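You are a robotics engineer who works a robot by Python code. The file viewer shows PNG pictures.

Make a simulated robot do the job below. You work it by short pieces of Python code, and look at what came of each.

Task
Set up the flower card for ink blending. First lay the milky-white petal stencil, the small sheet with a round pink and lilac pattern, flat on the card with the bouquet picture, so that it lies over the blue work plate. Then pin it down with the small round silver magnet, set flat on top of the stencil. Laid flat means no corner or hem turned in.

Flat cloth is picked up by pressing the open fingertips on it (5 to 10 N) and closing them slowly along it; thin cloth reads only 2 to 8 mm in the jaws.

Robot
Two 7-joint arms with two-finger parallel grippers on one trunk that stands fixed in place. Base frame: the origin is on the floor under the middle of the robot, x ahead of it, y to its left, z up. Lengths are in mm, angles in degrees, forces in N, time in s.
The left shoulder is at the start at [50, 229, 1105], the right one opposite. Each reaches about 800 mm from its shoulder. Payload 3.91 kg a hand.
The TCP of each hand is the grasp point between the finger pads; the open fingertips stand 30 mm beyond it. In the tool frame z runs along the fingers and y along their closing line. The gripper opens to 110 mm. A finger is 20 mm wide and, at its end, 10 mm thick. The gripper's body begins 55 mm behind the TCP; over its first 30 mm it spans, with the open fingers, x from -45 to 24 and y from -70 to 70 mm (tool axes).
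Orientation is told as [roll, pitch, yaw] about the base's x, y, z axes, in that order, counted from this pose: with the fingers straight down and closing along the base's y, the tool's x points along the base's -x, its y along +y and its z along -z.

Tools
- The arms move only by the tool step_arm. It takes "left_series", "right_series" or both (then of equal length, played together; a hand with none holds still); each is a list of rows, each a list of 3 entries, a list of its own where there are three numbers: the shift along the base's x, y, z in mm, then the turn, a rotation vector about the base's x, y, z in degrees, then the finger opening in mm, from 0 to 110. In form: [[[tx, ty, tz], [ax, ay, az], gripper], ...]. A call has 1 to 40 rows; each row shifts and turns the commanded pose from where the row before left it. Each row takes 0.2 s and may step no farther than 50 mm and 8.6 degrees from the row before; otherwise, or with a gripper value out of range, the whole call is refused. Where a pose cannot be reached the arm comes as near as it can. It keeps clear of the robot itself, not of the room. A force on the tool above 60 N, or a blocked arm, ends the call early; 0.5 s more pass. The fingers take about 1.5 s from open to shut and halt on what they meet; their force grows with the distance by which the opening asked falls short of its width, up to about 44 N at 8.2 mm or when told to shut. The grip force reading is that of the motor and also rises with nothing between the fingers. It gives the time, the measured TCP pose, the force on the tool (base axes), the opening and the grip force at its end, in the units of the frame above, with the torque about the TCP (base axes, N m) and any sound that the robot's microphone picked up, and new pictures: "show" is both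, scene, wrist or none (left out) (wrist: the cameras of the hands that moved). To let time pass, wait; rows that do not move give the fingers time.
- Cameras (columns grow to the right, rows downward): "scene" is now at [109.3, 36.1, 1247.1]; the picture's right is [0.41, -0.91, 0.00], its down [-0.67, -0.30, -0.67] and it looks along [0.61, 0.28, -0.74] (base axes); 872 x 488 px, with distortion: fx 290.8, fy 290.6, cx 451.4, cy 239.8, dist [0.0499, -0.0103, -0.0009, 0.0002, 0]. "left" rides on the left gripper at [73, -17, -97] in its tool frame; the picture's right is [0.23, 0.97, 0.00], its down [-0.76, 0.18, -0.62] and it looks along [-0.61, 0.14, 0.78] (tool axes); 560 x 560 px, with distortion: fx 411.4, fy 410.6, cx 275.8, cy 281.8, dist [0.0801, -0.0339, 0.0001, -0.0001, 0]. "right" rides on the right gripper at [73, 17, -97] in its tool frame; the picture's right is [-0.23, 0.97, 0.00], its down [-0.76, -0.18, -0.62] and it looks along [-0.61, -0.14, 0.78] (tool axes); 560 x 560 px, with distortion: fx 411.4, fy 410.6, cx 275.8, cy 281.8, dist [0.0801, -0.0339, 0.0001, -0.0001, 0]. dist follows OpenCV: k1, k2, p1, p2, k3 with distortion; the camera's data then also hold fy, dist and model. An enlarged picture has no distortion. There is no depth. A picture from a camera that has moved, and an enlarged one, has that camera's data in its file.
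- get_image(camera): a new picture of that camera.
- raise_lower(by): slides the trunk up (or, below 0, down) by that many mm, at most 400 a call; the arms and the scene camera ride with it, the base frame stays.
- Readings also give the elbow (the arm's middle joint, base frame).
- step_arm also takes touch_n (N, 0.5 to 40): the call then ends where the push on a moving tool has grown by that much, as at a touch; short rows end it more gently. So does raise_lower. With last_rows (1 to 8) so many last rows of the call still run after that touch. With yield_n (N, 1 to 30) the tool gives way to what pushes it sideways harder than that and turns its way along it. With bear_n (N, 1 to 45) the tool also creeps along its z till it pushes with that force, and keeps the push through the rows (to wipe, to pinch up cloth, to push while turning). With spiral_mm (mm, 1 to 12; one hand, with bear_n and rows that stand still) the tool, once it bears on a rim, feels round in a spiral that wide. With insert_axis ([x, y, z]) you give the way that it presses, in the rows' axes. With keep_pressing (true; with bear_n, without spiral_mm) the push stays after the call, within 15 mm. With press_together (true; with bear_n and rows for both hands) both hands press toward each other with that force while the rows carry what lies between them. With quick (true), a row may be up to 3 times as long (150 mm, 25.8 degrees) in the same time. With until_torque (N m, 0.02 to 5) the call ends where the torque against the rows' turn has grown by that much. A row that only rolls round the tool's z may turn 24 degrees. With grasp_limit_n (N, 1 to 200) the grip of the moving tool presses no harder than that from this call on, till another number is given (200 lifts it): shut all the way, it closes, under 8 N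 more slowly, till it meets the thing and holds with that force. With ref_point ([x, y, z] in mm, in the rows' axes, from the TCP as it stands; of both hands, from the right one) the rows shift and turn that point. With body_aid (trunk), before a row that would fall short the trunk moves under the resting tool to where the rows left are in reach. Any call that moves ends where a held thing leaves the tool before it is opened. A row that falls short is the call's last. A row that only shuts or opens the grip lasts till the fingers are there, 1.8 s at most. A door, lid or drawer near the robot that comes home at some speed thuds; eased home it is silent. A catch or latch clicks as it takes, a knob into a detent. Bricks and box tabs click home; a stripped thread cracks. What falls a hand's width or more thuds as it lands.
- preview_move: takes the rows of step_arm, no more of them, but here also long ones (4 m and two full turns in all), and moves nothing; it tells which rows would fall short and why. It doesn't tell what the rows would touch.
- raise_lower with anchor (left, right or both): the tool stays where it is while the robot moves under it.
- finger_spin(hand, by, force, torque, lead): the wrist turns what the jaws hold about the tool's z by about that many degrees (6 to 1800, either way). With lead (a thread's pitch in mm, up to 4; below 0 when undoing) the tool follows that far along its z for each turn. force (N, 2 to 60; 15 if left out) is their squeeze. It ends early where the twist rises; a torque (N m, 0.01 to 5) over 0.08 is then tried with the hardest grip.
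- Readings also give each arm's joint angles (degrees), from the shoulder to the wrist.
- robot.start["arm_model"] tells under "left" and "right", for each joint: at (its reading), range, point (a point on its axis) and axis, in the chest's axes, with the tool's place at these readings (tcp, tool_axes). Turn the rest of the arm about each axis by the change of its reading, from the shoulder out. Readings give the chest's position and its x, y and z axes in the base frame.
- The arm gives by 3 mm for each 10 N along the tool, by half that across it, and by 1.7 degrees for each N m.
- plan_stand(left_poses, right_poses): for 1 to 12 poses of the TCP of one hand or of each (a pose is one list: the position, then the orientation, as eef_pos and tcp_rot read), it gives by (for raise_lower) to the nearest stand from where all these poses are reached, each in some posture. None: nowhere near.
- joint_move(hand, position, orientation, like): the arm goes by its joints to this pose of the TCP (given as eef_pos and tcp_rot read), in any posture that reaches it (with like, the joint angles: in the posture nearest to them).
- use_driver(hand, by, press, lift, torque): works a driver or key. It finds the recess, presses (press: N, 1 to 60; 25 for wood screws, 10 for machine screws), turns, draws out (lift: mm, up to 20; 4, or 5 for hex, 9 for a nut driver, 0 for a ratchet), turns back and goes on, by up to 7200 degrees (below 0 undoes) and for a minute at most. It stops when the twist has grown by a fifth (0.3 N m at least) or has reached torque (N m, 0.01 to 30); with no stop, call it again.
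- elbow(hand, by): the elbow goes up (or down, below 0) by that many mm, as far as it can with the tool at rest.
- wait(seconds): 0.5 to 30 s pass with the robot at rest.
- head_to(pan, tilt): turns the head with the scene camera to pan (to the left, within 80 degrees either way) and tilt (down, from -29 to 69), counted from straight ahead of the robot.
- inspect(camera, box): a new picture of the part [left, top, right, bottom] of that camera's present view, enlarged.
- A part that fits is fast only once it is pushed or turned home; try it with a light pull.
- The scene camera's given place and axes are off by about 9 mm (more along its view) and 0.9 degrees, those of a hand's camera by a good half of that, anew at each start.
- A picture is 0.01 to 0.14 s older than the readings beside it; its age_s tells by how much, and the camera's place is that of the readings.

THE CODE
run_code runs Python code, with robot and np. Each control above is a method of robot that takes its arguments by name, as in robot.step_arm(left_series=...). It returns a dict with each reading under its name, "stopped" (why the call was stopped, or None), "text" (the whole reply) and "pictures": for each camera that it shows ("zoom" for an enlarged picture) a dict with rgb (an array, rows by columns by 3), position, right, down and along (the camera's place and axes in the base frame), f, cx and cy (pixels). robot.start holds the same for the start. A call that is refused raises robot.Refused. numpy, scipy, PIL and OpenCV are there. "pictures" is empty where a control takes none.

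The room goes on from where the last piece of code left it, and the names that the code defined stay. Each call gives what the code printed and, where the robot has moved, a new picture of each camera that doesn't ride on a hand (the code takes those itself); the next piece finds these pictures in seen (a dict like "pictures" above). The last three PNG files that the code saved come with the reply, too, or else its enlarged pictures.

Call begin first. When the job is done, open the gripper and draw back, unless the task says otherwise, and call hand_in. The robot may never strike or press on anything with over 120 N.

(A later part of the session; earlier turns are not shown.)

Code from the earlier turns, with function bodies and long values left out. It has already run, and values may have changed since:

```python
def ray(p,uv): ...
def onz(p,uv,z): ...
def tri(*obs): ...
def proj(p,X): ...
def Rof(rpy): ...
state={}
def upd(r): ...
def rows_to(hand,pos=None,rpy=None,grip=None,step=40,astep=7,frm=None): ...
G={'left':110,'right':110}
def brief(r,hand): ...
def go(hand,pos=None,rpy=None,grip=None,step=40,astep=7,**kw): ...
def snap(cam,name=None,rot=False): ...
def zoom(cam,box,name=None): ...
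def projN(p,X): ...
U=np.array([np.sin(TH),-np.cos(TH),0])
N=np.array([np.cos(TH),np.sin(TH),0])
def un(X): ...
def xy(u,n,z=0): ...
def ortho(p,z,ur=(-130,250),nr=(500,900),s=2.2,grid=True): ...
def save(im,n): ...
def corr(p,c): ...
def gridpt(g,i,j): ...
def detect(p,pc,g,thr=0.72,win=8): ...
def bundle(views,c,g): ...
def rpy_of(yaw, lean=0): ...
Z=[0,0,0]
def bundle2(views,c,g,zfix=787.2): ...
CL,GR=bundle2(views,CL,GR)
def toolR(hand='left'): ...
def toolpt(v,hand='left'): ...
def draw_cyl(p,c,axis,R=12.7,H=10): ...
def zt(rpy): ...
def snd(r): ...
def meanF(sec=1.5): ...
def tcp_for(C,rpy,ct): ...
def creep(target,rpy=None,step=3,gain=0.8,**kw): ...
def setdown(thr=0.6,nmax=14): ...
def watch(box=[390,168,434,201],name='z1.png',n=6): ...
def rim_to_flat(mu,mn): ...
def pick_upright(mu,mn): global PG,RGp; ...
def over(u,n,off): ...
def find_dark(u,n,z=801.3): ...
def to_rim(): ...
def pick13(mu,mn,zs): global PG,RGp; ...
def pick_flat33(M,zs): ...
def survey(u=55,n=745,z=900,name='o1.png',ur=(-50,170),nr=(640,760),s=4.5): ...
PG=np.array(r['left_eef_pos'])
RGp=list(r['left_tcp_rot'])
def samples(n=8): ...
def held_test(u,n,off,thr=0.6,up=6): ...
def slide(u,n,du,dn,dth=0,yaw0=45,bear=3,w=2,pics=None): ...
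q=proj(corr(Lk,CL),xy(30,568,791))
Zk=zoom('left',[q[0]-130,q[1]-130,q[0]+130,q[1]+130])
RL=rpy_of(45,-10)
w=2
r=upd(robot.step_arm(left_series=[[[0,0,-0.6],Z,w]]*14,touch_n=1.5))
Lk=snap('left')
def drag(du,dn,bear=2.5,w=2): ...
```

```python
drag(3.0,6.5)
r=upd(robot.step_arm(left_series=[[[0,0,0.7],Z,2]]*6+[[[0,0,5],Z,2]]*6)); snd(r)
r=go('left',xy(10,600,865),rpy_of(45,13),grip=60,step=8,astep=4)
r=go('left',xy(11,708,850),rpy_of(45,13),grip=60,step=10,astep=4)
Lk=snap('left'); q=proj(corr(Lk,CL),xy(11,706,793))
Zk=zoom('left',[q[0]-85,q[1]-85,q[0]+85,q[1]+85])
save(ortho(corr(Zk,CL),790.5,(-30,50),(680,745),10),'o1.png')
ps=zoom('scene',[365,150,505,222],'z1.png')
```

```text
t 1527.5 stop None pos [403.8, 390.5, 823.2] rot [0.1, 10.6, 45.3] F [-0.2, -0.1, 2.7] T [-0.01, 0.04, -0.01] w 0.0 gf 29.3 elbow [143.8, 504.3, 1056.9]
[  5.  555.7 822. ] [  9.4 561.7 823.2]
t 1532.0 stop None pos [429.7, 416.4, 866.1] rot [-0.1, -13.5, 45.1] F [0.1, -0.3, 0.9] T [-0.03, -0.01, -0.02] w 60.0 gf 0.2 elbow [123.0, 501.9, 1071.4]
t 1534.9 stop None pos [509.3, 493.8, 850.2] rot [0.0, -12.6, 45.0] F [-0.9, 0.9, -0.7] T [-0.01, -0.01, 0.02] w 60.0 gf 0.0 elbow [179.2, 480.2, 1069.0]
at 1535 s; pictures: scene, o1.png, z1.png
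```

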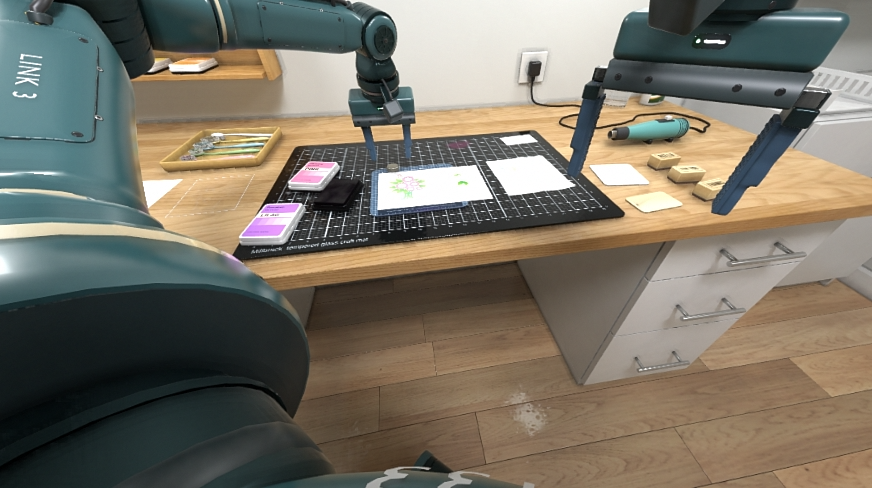

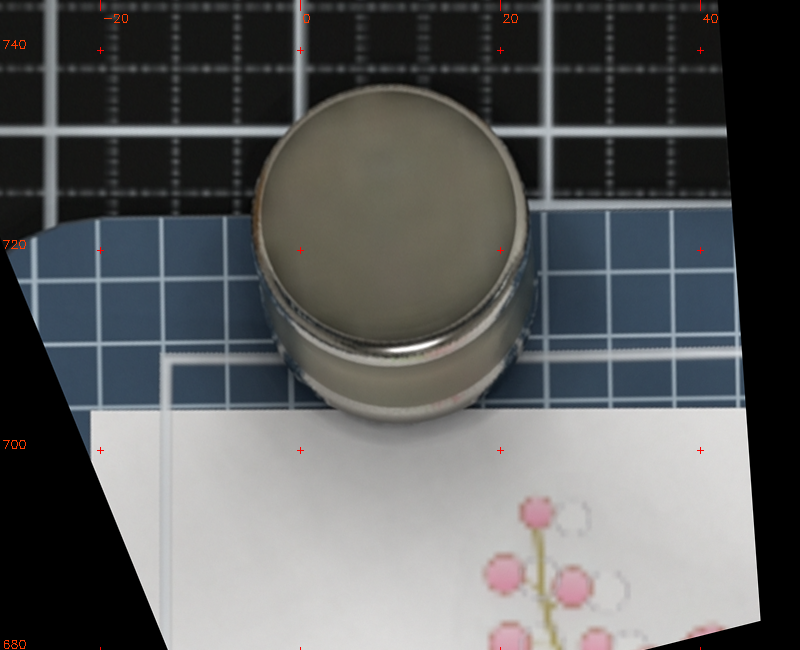

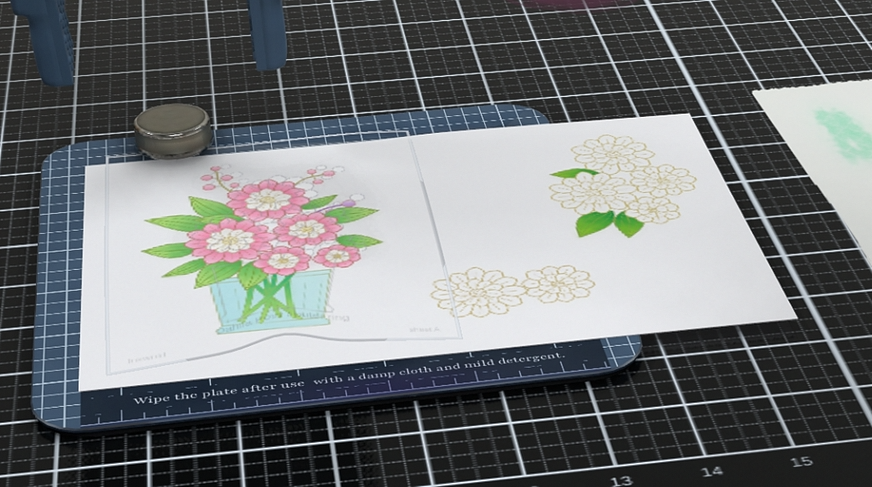

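```python
def grip_on_plate(mu,mn,zg=823.6):
    global PG,RGp
    r=go('left',xy(mu-0.8,mn-3.2,840),rpy_of(45,13),grip=50,step=4,astep=2)
    r=creep(xy(mu-0.8,mn-3.2,831),step=3,gain=0.6)
    r=creep(xy(mu-0.8,mn-3.2,zg+0.8),step=1,gain=0.6,touch_n=2.0)
    r=upd(robot.step_arm(left_series=[[Z,Z,w] for w in (44,40,35,31,28,25,21,15,15)],grasp_limit_n=18)); brief(r,'left'); snd(r); G['left']=15
    PG=np.array(r['left_eef_pos']); RGp=list(r['left_tcp_rot']); print('PG',un(PG))
    assert r['left_width']>24
    return np.array([1.0,mn-un(PG)[1]])
def peel(mu,mn,deg=12):
    rv=(Rof(rpy_of(45,13+deg))*Rof(rpy_of(45,13)).inv()).as_rotvec(degrees=True)
    ref=xy(mu,mn-13,791.2)-np.array(state['left_eef_pos'])
    r=upd(robot.step_arm(left_series=[[Z,(rv/deg).tolist(),15]]*deg+[[Z,Z,15]],ref_point=ref.tolist())); snd(r)
    print(r['stopped'],un(state['left_eef_pos']),un(meanF(1.0)))
    r=upd(robot.step_arm(left_series=[[[0,0,1],Z,15]]*4+[[Z,Z,15]])); snd(r)
    F=meanF(1.0); print(un(state['left_eef_pos']),un(F)); assert F[2]>-1.2
    r=upd(robot.step_arm(left_series=[[[0,0,2],Z,15]]*4)); snd(r)
    r=go('left',xy(mu-1,mn-3,838),rpy_of(45,13),step=3,astep=2); snd(r)
off=grip_on_plate(10.3,715.0)
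peel(10.3,715.0)
Lk=snap('left'); save(ortho(corr(Lk,CL),790.5,(-40,70),(680,745),8),'o1.png')
ps=zoom('scene',[365,150,505,222],'z1.png')
```

```text
t 1536.2 stop None pos [509.7, 495.7, 840.3] rot [0.4, -13.1, 44.8] F [-0.2, -0.4, -0.7] T [-0.01, 0.02, -0.04] w 50.4 gf 0.1 elbow [181.7, 478.4, 1067.7]
t 1537.5 stop None pos [511.0, 496.0, 831.7] rot [0.4, -13.1, 44.8] F [0.5, -0.2, -0.4] T [-0.01, 0.0, 0.01] w 50.4 gf 0.1 elbow [185.9, 480.8, 1064.1]
[ 10.6 712.1 831.7]
t 1539.7 stop None pos [510.3, 496.7, 824.1] rot [0.4, -13.1, 44.8] F [0.2, 0.2, 0.2] T [-0.01, -0.01, -0.01] w 50.4 gf 0.1 elbow [184.2, 484.2, 1060.4]
[  9.6 712.1 824.1]
t 1542.1 stop None pos [510.3, 496.7, 824.1] rot [0.4, -13.1, 44.8] F [-0.2, -0.1, 0.5] T [-0.01, -0.01, 0.04] w 25.9 gf 15.6 elbow [184.2, 484.2, 1060.4]
PG [  9.6 712.1 824.1]
None [  8.5 703.6 825.7] [-0.2  0.2 -0.2]
[  8.4 703.8 828.1] [ 0.1 -0.  -0.3]
t 1550.8 stop None pos [510.5, 495.9, 837.0] rot [0.4, -13.1, 44.7] F [-0.5, 0.0, -0.1] T [0.0, 0.0, 0.04] w 25.9 gf 16.1 elbow [185.8, 478.5, 1067.7]
at 1551 s; pictures: scene, o1.png, z1.png
```

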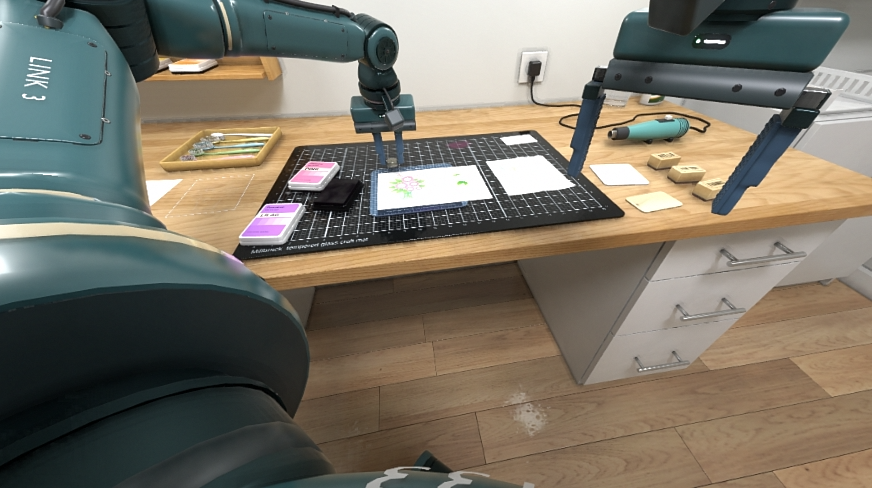

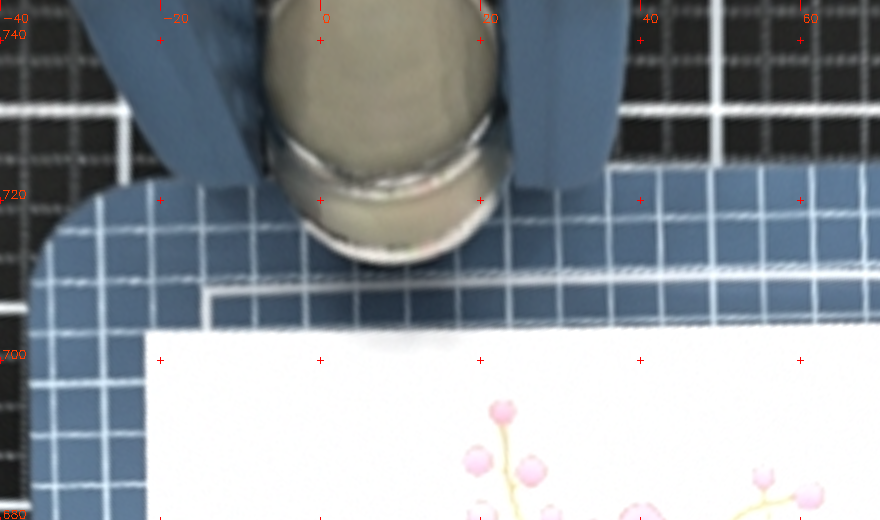

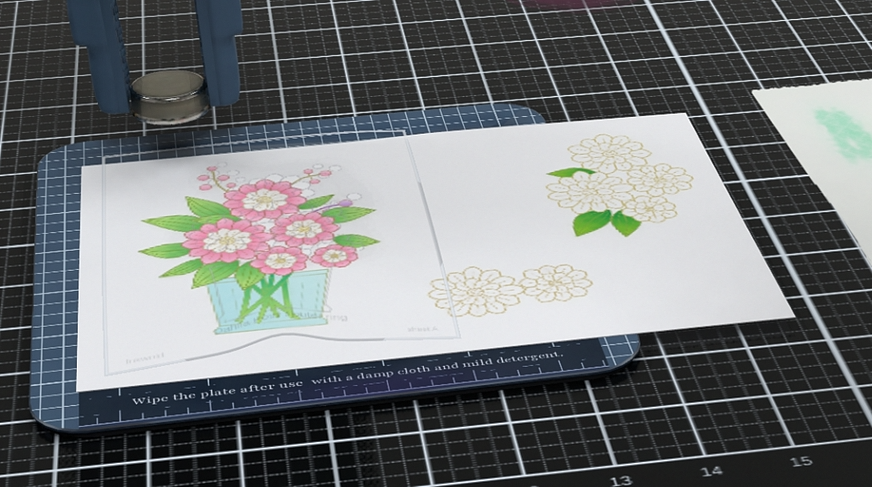

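```python
r=creep(xy(6,716,832),step=2,gain=0.8)
r=creep(xy(6,716,827.5),step=1.5,gain=0.6)
print(setdown(0.5,16))
Lk=snap('left'); q=proj(corr(Lk,CL),xy(7,708,791))
Zk=zoom('left',[q[0]-85,q[1]-85,q[0]+85,q[1]+85])
save(ortho(corr(Zk,CL),790.5,(-25,40),(690,740),10),'o1.png')
```

```text
t 1552.1 stop None pos [510.2, 500.4, 832.7] rot [0.3, -13.2, 44.8] F [0.9, -0.9, -0.2] T [0.0, 0.0, 0.02] w 25.9 gf 15.6 elbow [181.9, 481.2, 1067.2]
[  6.9 714.6 832.7]
t 1553.4 stop None pos [511.0, 501.7, 828.1] rot [0.3, -13.2, 44.7] F [-0.2, -0.1, 0.1] T [0.03, -0.01, 0.02] w 25.9 gf 16.0 elbow [186.3, 482.4, 1064.4]
[  6.6 716.1 828.1]
[  6.5 716.  827.9] [-0.28, 0.3, -0.08]
[  6.3 716.1 827. ] [-0.1, 0.08, -0.18]
[  5.6 715.5 825.1] [0.07, -0.38, -1.67]
[  5.5 715.6 825. ] [-0.06, -0.12, -1.76]
[  6.2 715.7 825.8] [0.07, -0.21, -0.22]
[  6.  716.4 825.6] [-0.28, -0.22, -0.17]
[  6.1 716.3 825.2] [0.29, 0.11, 1.66]
True
at 1565 s; pictures: scene, o1.png
```

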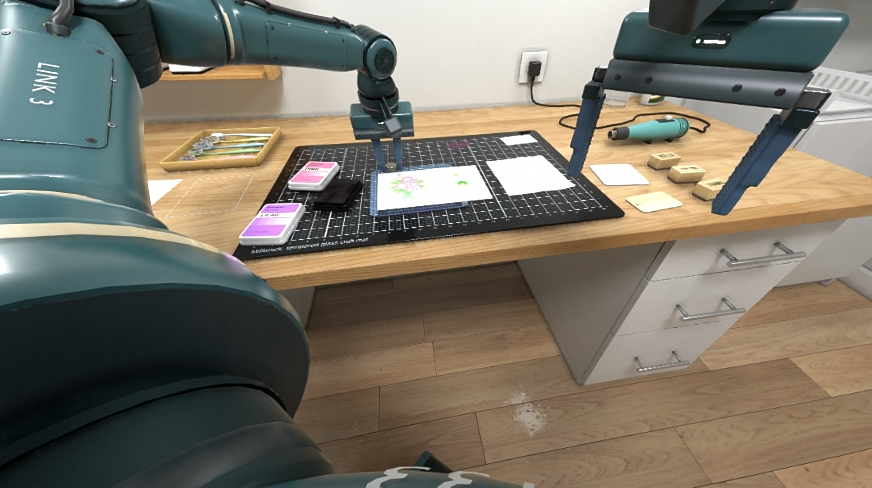

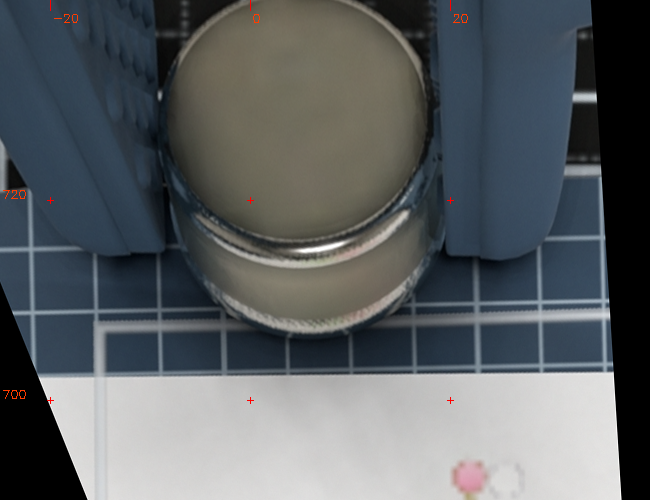

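```python
for k in range(3):
    r=upd(robot.step_arm(left_series=[[[0,0,0.7],Z,15]]*2)); snd(r); print(un(state['left_eef_pos']),un(meanF(0.8)))
r=upd(robot.step_arm(left_series=[[(-0.7*N).tolist(),Z,15]]*3)); print(un(state['left_eef_pos']),un(meanF(0.8)))
print(setdown(0.5,16))
def look_mag(u,n,ur=None,nr=None,z=790.5,name='o1.png'):
    Lk=snap('left'); q=proj(corr(Lk,CL),xy(u,n,791))
    Zk=zoom('left',[q[0]-95,q[1]-95,q[0]+95,q[1]+95])
    save(ortho(corr(Zk,CL),z,ur or (u-34,u+34),nr or (n-22,n+34),10),name)
look_mag(7,708)
```

```text
[  6.  716.2 825.3] [-0.3 -0.1  0.4]
[  7.8 715.6 825.8] [-0.   0.  -0.1]
[  6.9 715.8 826.7] [ 0.1  0.1 -0.4]
[  5.6 714.5 827.7] [ 0.1 -0.3 -0.2]
[  5.7 714.6 827.7] [0.05, -0.23, 0.0]
[  5.8 713.  827. ] [0.16, 0.12, -0.74]
[  3.6 713.4 825.2] [-0.08, 0.0, -0.38]
[  3.7 713.3 825.2] [-0.17, -0.27, -0.12]
[  5.9 714.2 823.2] [0.1, 0.07, -0.18]
[  5.9 714.2 823.3] [-0.02, 0.02, -0.54]
[  5.9 714.2 822.9] [-0.02, 0.05, 1.56]
True
at 1581 s; pictures: scene, o1.png
```

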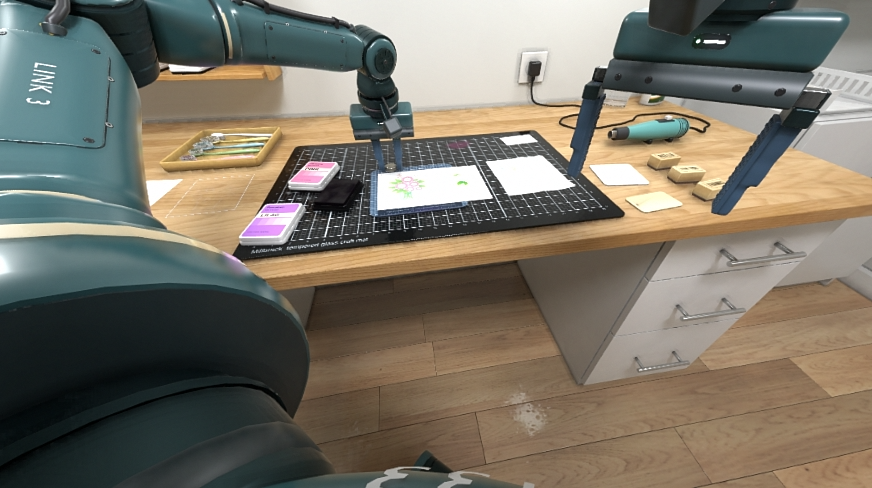

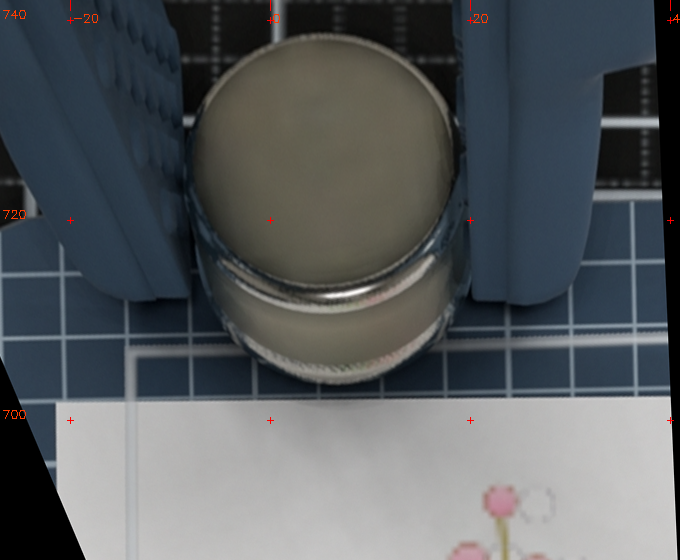

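```python
def letgo():
    r=upd(robot.step_arm(left_series=[[Z,Z,w] for w in (20,24,30,30,30)])); snd(r); G['left']=30
    r=upd(robot.wait(seconds=1.5)); snd(r)
letgo()
a=zoom('scene',[374,152,414,182])['rgb']
r=upd(robot.step_arm(left_series=[[Z,Z,w] for w in (34,40,46,50,50)])); snd(r); G['left']=50
r=upd(robot.step_arm(left_series=[[[0,0,4],Z,50]]*5+[[[0,0,8],Z,50]]*2)); snd(r)
RL=rpy_of(45,-18); w=2
r=go('left',xy(8,567,858),RL,grip=w,step=10,astep=3)
r=upd(robot.step_arm(left_series=[[Z,Z,w]]*5))
r=creep(xy(8,567,832),step=2,gain=0.7)
r=creep(xy(8,567,826),step=1,gain=0.7)
zoom('scene',[368,180,438,220],'z2.png')
Lk=snap('left'); save(ortho(corr(Lk,CL),791,(-35,70),(535,595),8),'o1.png')
save(a,'z1.png')
```

```text
t 1591.0 stop None pos [405.9, 396.6, 857.0] rot [-0.1, 18.3, 45.2] F [0.1, -0.3, 0.0] T [0.01, 0.01, 0.01] w 0.1 gf 18.5 elbow [151.9, 495.8, 1061.2]
t 1595.1 stop None pos [404.8, 397.1, 832.7] rot [0.0, 18.3, 45.2] F [0.2, 1.0, 0.3] T [0.02, 0.0, -0.03] w 0.1 gf 19.2 elbow [154.4, 495.9, 1055.2]
[  5.4 567.  832.7]
t 1597.0 stop None pos [407.2, 393.6, 824.8] rot [0.0, 18.3, 45.2] F [0.1, -0.5, -0.2] T [0.02, -0.01, -0.01] w 0.1 gf 19.1 elbow [161.8, 497.5, 1055.2]
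[  9.6 566.3 824.8]
at 1597 s; pictures: scene, z2.png, o1.png, z1.png
```

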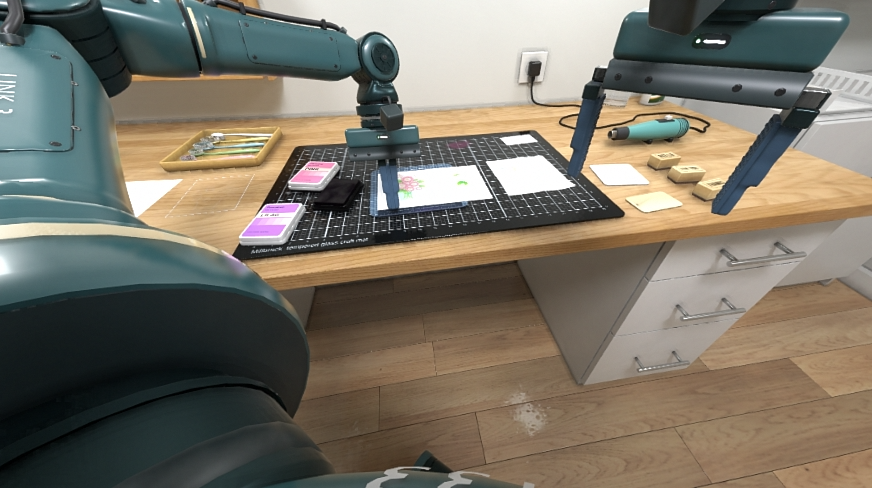

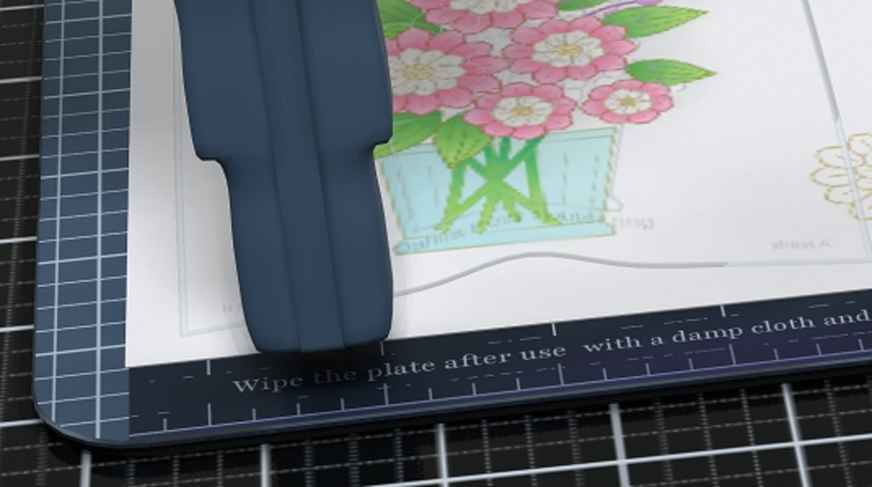

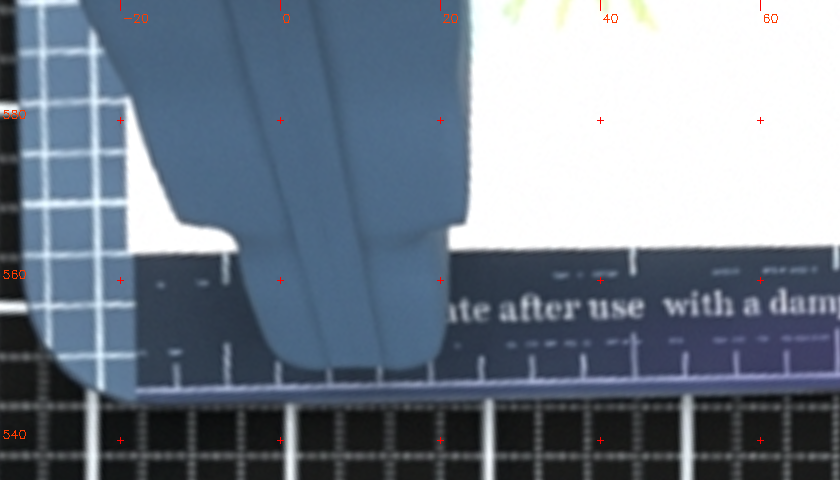

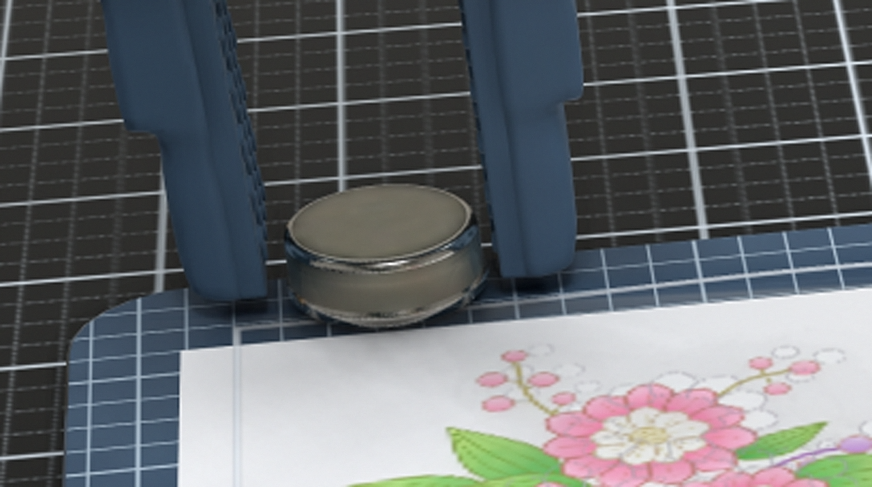

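```python
r=upd(robot.step_arm(left_series=[[(0.8*N).tolist(),Z,2]]+[[[0,0,-0.6],Z,2]]*14,touch_n=1.5)); brief(r,'left'); print(un(r['left_eef_pos']))
drag(-2.5,-4.5,bear=2)
ps=zoom('scene',[365,150,505,222],'z1.png')
```

```text
t 1598.9 stop stopped in row 7 (left hand): the force on the tool changed by as much as was asked; the commanded pose now lies on the row's line, as far along as the tool got pos [406.9, 393.7, 822.5] rot [0.0, 18.3, 45.2] F [-0.1, -1.0, -0.1] T [0.01, -0.02, 0.01] w 0.1 gf 18.6 elbow [156.7, 495.2, 1054.4]
[  9.3 566.1 822.5]
t 1602.4 stop None pos [402.3, 392.2, 823.3] rot [-0.1, 18.3, 45.2] F [-0.2, -0.1, 2.6] T [0.01, -0.04, -0.01] w 0.1 gf 18.5 elbow [157.8, 501.3, 1052.6]
[  9.3 566.1 822.5] [  7.1 561.8 823.3]
at 1602 s; pictures: scene, z1.png
```

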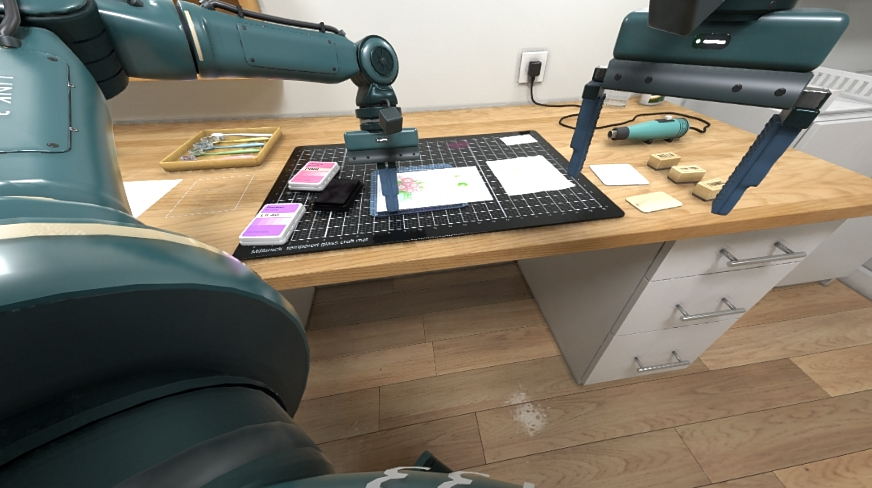

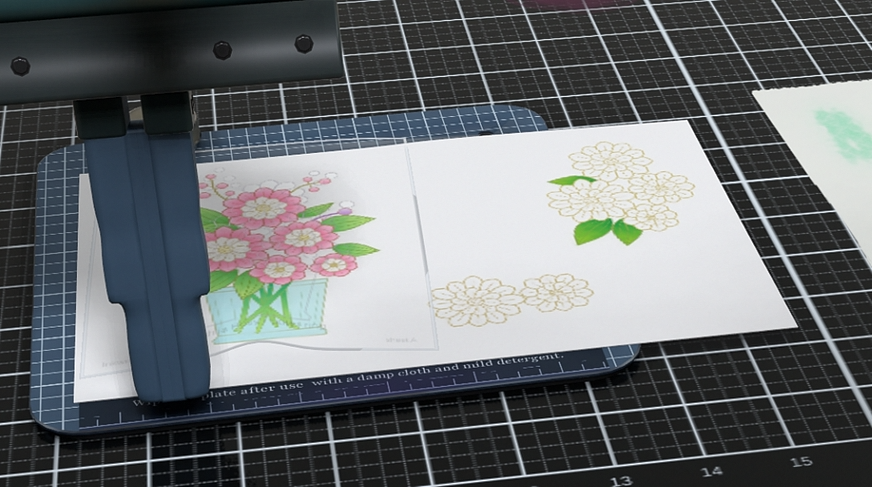

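```python
drag(-8,-3,bear=2)
ps=zoom('scene',[365,150,505,222],'z1.png')
```

```text
t 1607.3 stop None pos [395.5, 395.6, 822.0] rot [0.0, 18.3, 45.2] F [0.8, -1.2, 0.9] T [-0.04, 0.0, -0.02] w 0.1 gf 18.7 elbow [147.3, 504.8, 1052.3]
[  7.1 561.8 823.3] [ -0.1 559.4 822. ]
at 1607 s; pictures: scene, z1.png
```

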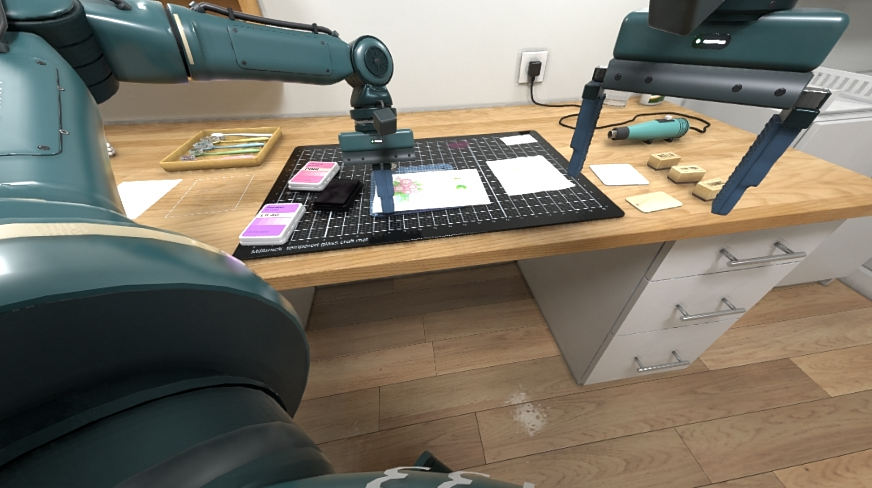

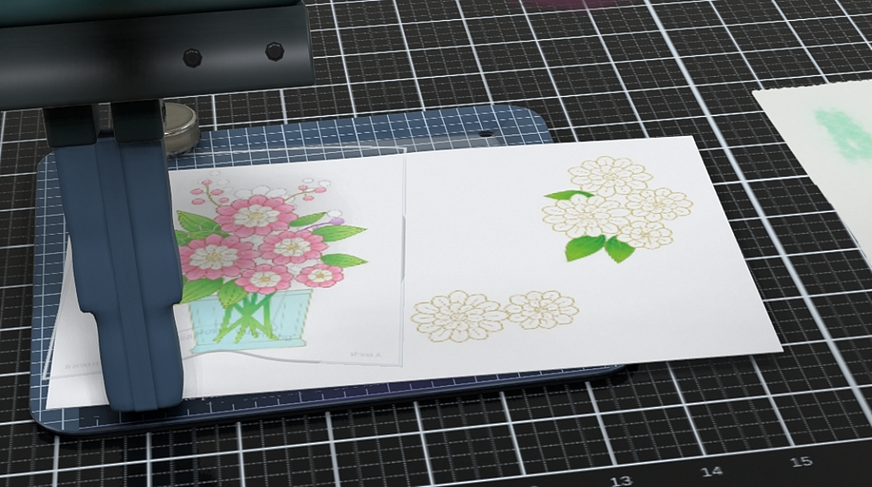

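```python
r=upd(robot.step_arm(left_series=[[[0,0,0.7],Z,2]]*6+[[[0,0,5],Z,2]]*6)); snd(r)
r=go('left',xy(20,600,880),rpy_of(45,13),grip=90,step=8,astep=4)
Lk=survey(40,670,895,nr=(620,745),ur=(-50,150),s=5)
ps=zoom('scene',[365,150,505,222],'z1.png')
save(ortho(ps,791,(-55,215),(535,760),3.6),'o2.png')
```

```text
t 1612.1 stop None pos [438.4, 410.6, 879.1] rot [0.0, -13.2, 45.1] F [-0.8, -0.5, 0.1] T [0.03, 0.02, 0.0] w 89.8 gf 0.0 elbow [131.3, 495.1, 1084.6]
t 1614.0 stop None pos [502.1, 446.1, 896.0] rot [0.0, -13.2, 45.1] F [0.3, 1.3, 0.2] T [0.0, 0.01, -0.02] w 89.8 gf 0.0 elbow [177.2, 468.8, 1097.6]
at 1614 s; pictures: scene, o1.png, z1.png, o2.png
```

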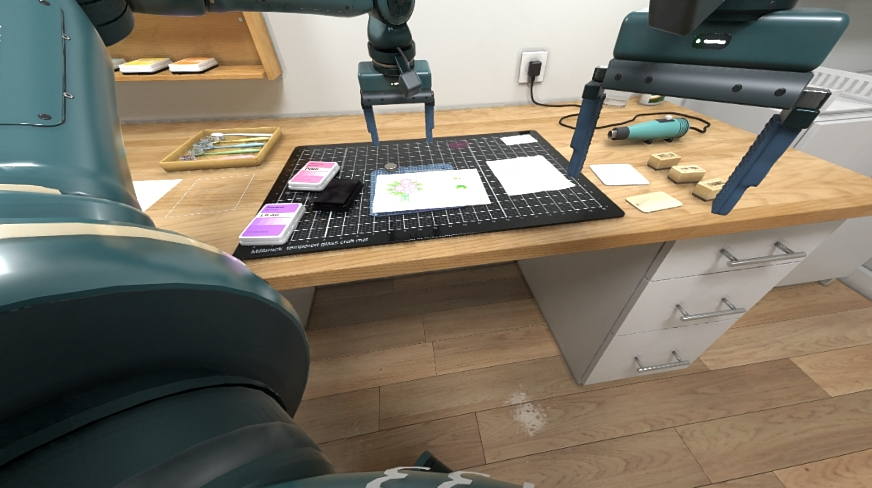

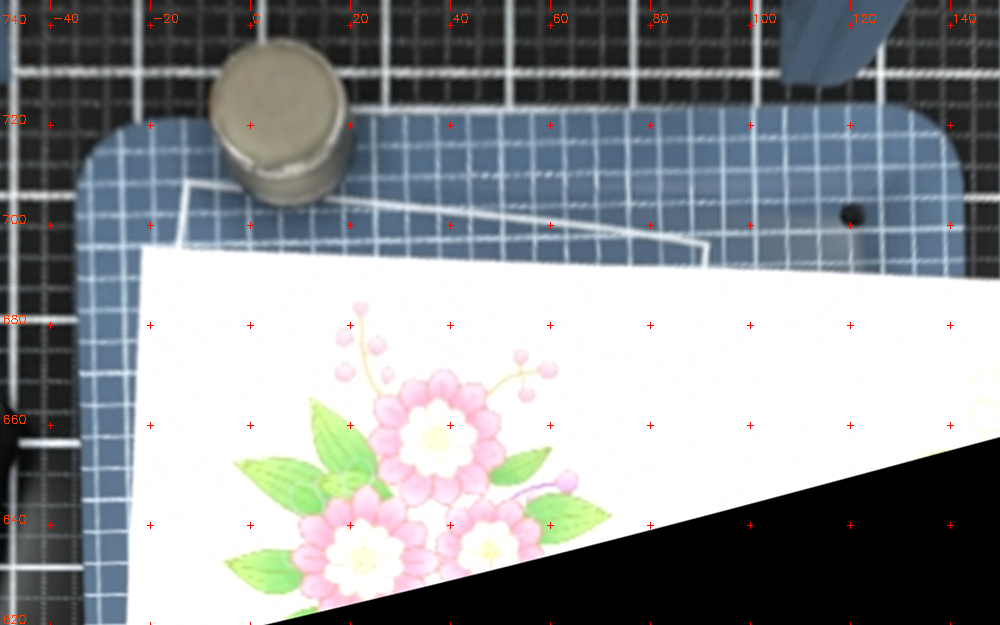

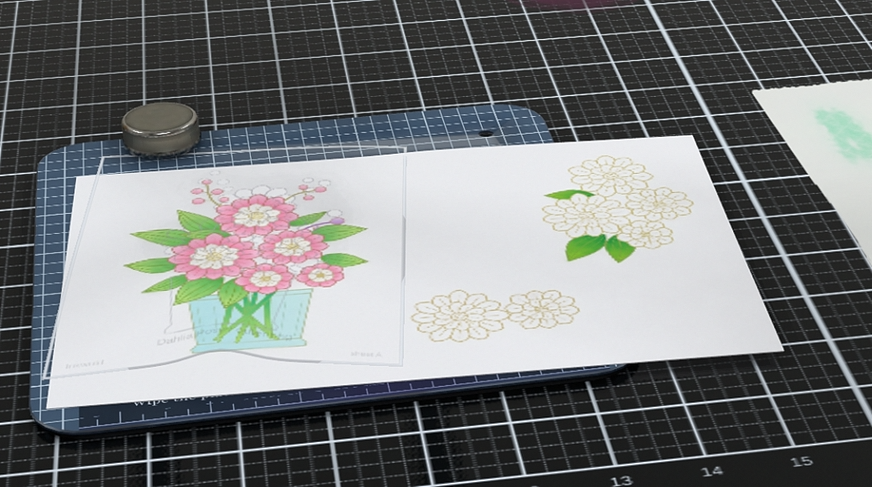

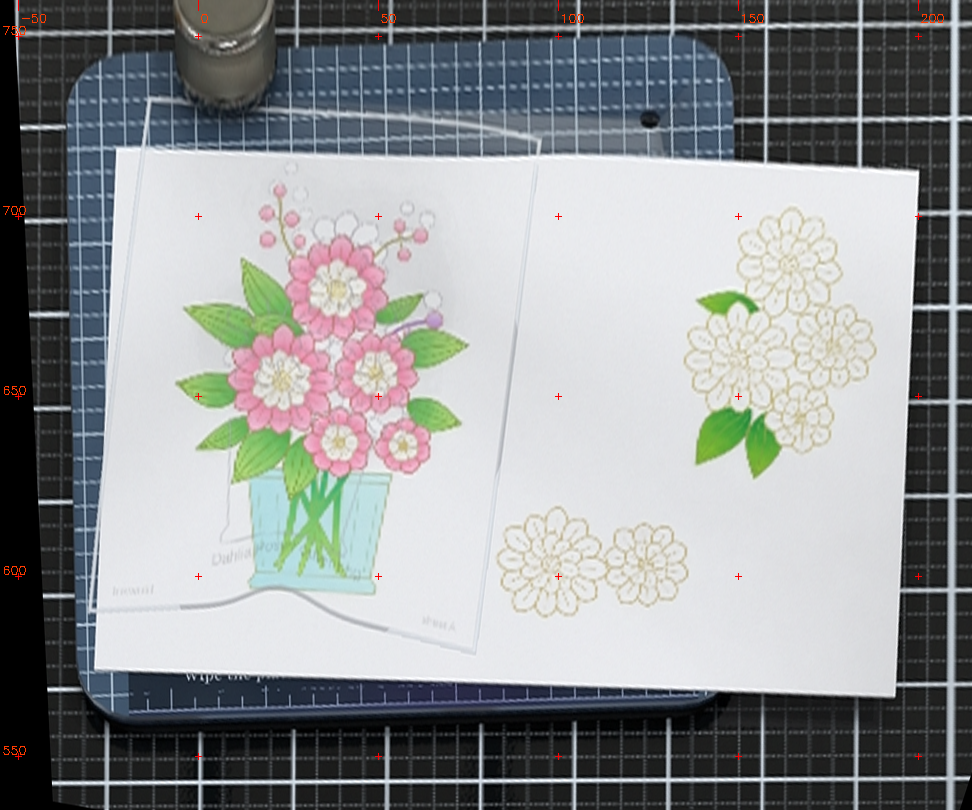

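```python
RL=rpy_of(45,-18); w=2
r=go('left',xy(14,560.5,858),RL,grip=w,step=10,astep=3)
r=upd(robot.step_arm(left_series=[[Z,Z,w]]*5))
r=creep(xy(14,560.5,832),step=2,gain=0.7)
r=creep(xy(14,560.5,826),step=1,gain=0.7)
r=upd(robot.step_arm(left_series=[[[0,0,-0.6],Z,2]]*14,touch_n=1.5)); brief(r,'left'); print(un(r['left_eef_pos']))
drag(0,-6,bear=2)
r=upd(robot.step_arm(left_series=[[[0,0,0.7],Z,2]]*6+[[[0,0,5],Z,2]]*6)); snd(r)
r=go('left',xy(116,672,860),rpy_of(45,0),grip=2,step=10,astep=4)
ps=zoom('scene',[365,150,505,222],'z1.png')
save(ortho(ps,791,(-55,215),(535,760),3.6),'o2.png')
```

```text
t 1616.9 stop None pos [405.0, 386.3, 858.9] rot [0.0, 18.2, 45.1] F [-0.5, 0.7, -0.2] T [-0.02, -0.01, 0.01] w 34.4 gf 0.0 elbow [157.2, 491.3, 1066.4]
t 1621.8 stop None pos [407.0, 386.1, 832.1] rot [0.2, 18.1, 44.9] F [-0.1, 0.2, -1.1] T [-0.01, 0.0, 0.03] w 0.0 gf 23.2 elbow [159.8, 496.5, 1060.5]
[ 14.8 560.8 832.1]
t 1623.7 stop None pos [406.9, 385.1, 824.1] rot [0.2, 18.1, 44.9] F [-0.3, 0.6, 0.3] T [0.0, -0.02, -0.03] w 0.0 gf 23.5 elbow [160.4, 494.9, 1059.4]
[ 15.4 560.  824.1]
t 1625.7 stop stopped in row 7 (left hand): the force on the tool changed by as much as was asked; the commanded pose now lies on the row's line, as far along as the tool got pos [404.5, 385.8, 821.6] rot [0.2, 18.1, 44.9] F [0.5, -0.1, 0.1] T [0.03, 0.01, 0.01] w 0.0 gf 22.7 elbow [161.2, 495.5, 1056.2]
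[ 13.2 558.8 821.6]
t 1629.4 stop None pos [402.8, 383.0, 823.3] rot [0.1, 18.1, 44.9] F [-0.2, 0.2, 3.0] T [-0.01, 0.0, -0.01] w 0.0 gf 23.5 elbow [158.0, 501.1, 1056.8]
[ 13.2 558.8 821.6] [ 14.  555.6 823.3]
t 1635.8 stop None pos [555.3, 392.1, 858.6] rot [0.0, 0.3, 44.9] F [0.0, -0.3, 0.3] T [0.02, 0.02, 0.02] w 0.0 gf 23.1 elbow [257.0, 413.0, 1079.3]
at 1636 s; pictures: scene, z1.png, o2.png
```

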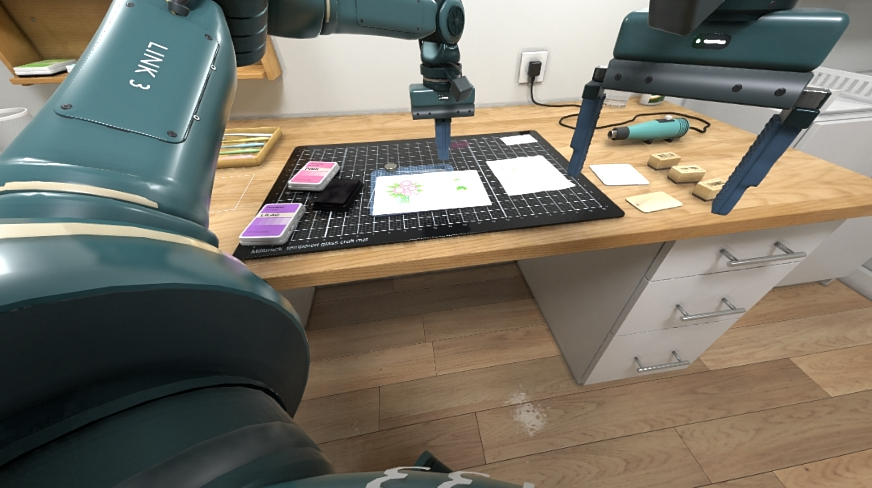

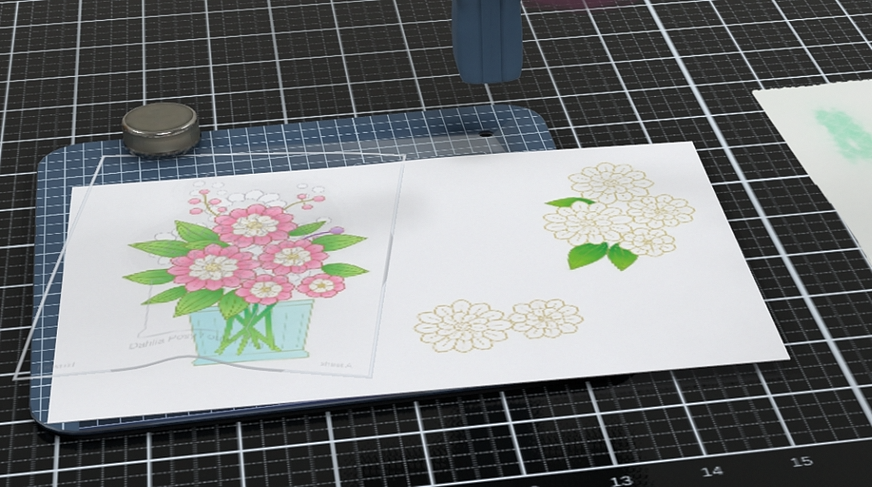

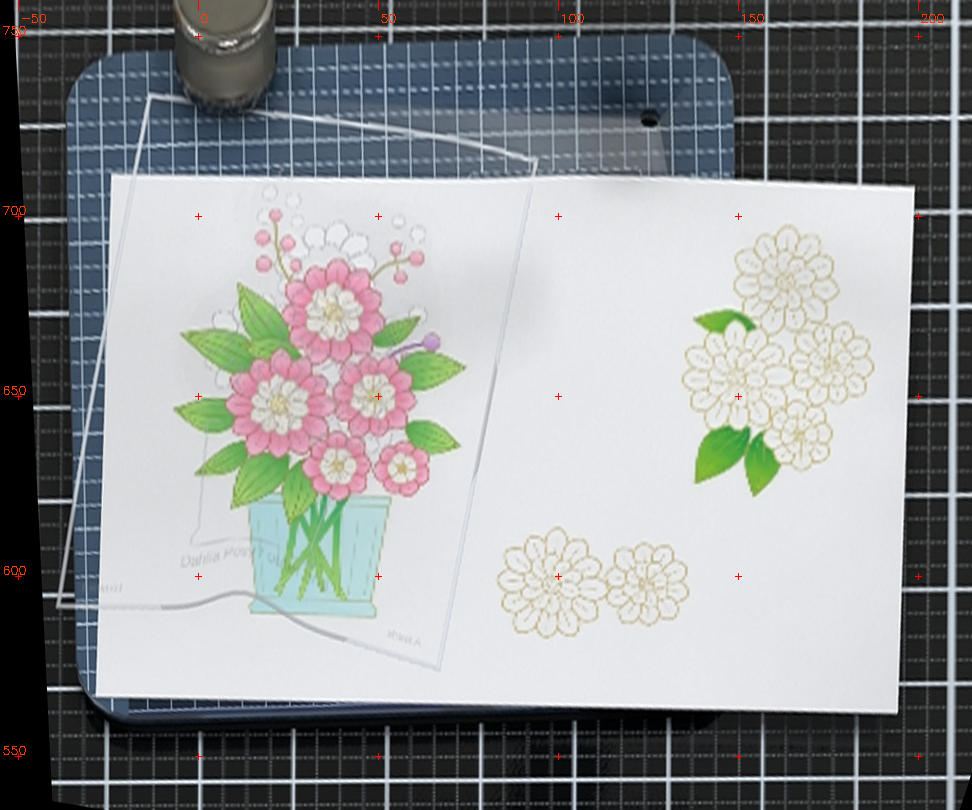

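```python
r=go('left',xy(88,690,850),rpy_of(45,25),grip=70,step=8,astep=4)
Lk=snap('left','l.png'); q=proj(corr(Lk,CL),xy(90,686,791))
Zk=zoom('left',[q[0]-60,q[1]-60,q[0]+60,q[1]+60])
save(np.ascontiguousarray(Zk['rgb'][::-1,::-1]),'z2.png')
ps=zoom('scene',[412,162,452,184],'z1.png')
```

```text
t 1637.6 stop None pos [551.0, 425.8, 848.9] rot [0.0, -24.7, 45.0] F [0.1, -0.8, 0.7] T [0.02, -0.01, 0.02] w 70.5 gf 0.0 elbow [215.1, 442.3, 1098.4]
at 1638 s; pictures: scene, l.png, z2.png, z1.png
```

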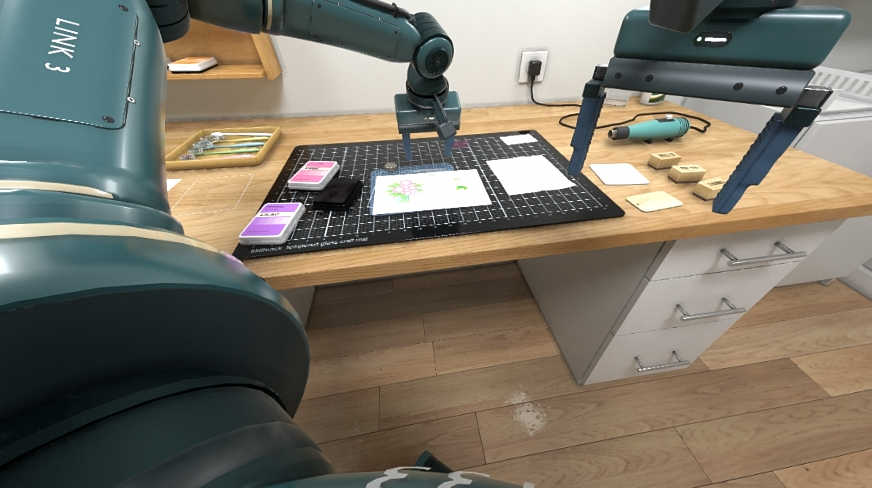

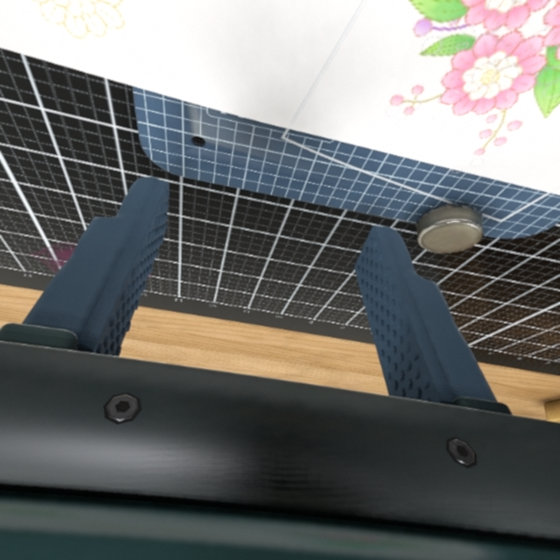

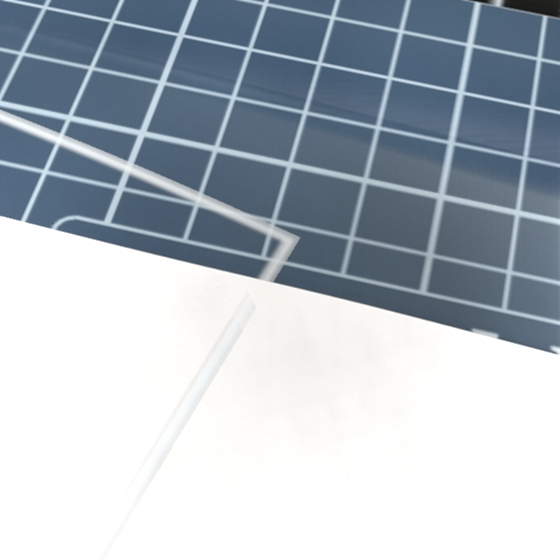

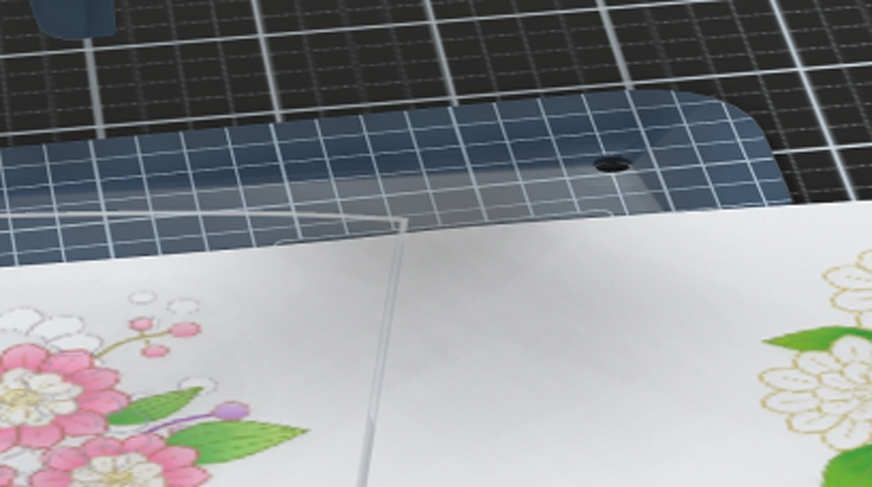

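```python
save(ortho(corr(Zk,CL),791.3,(70,112),(668,704),14),'o1.png')
r=go('left',xy(102,681,850),rpy_of(45,0),grip=2,step=8,astep=4)
r=upd(robot.step_arm(left_series=[[Z,Z,2]]*5))
r=creep(xy(102,681,829),step=2,gain=0.7)
ps=zoom('scene',[405,155,465,189],'z1.png')
```

```text
t 1639.4 stop None pos [552.2, 409.2, 852.0] rot [-0.2, -0.2, 44.9] F [0.0, 0.3, -0.1] T [0.0, 0.03, 0.01] w 38.3 gf 0.1 elbow [253.1, 423.4, 1073.6]
t 1643.9 stop None pos [554.2, 411.1, 830.2] rot [-0.3, -0.3, 45.0] F [-0.8, 0.8, 0.8] T [-0.05, -0.03, 0.0] w 0.0 gf 20.3 elbow [256.8, 428.4, 1063.3]
[101.2 682.6 830.2]
at 1644 s; pictures: scene, o1.png, z1.png
```

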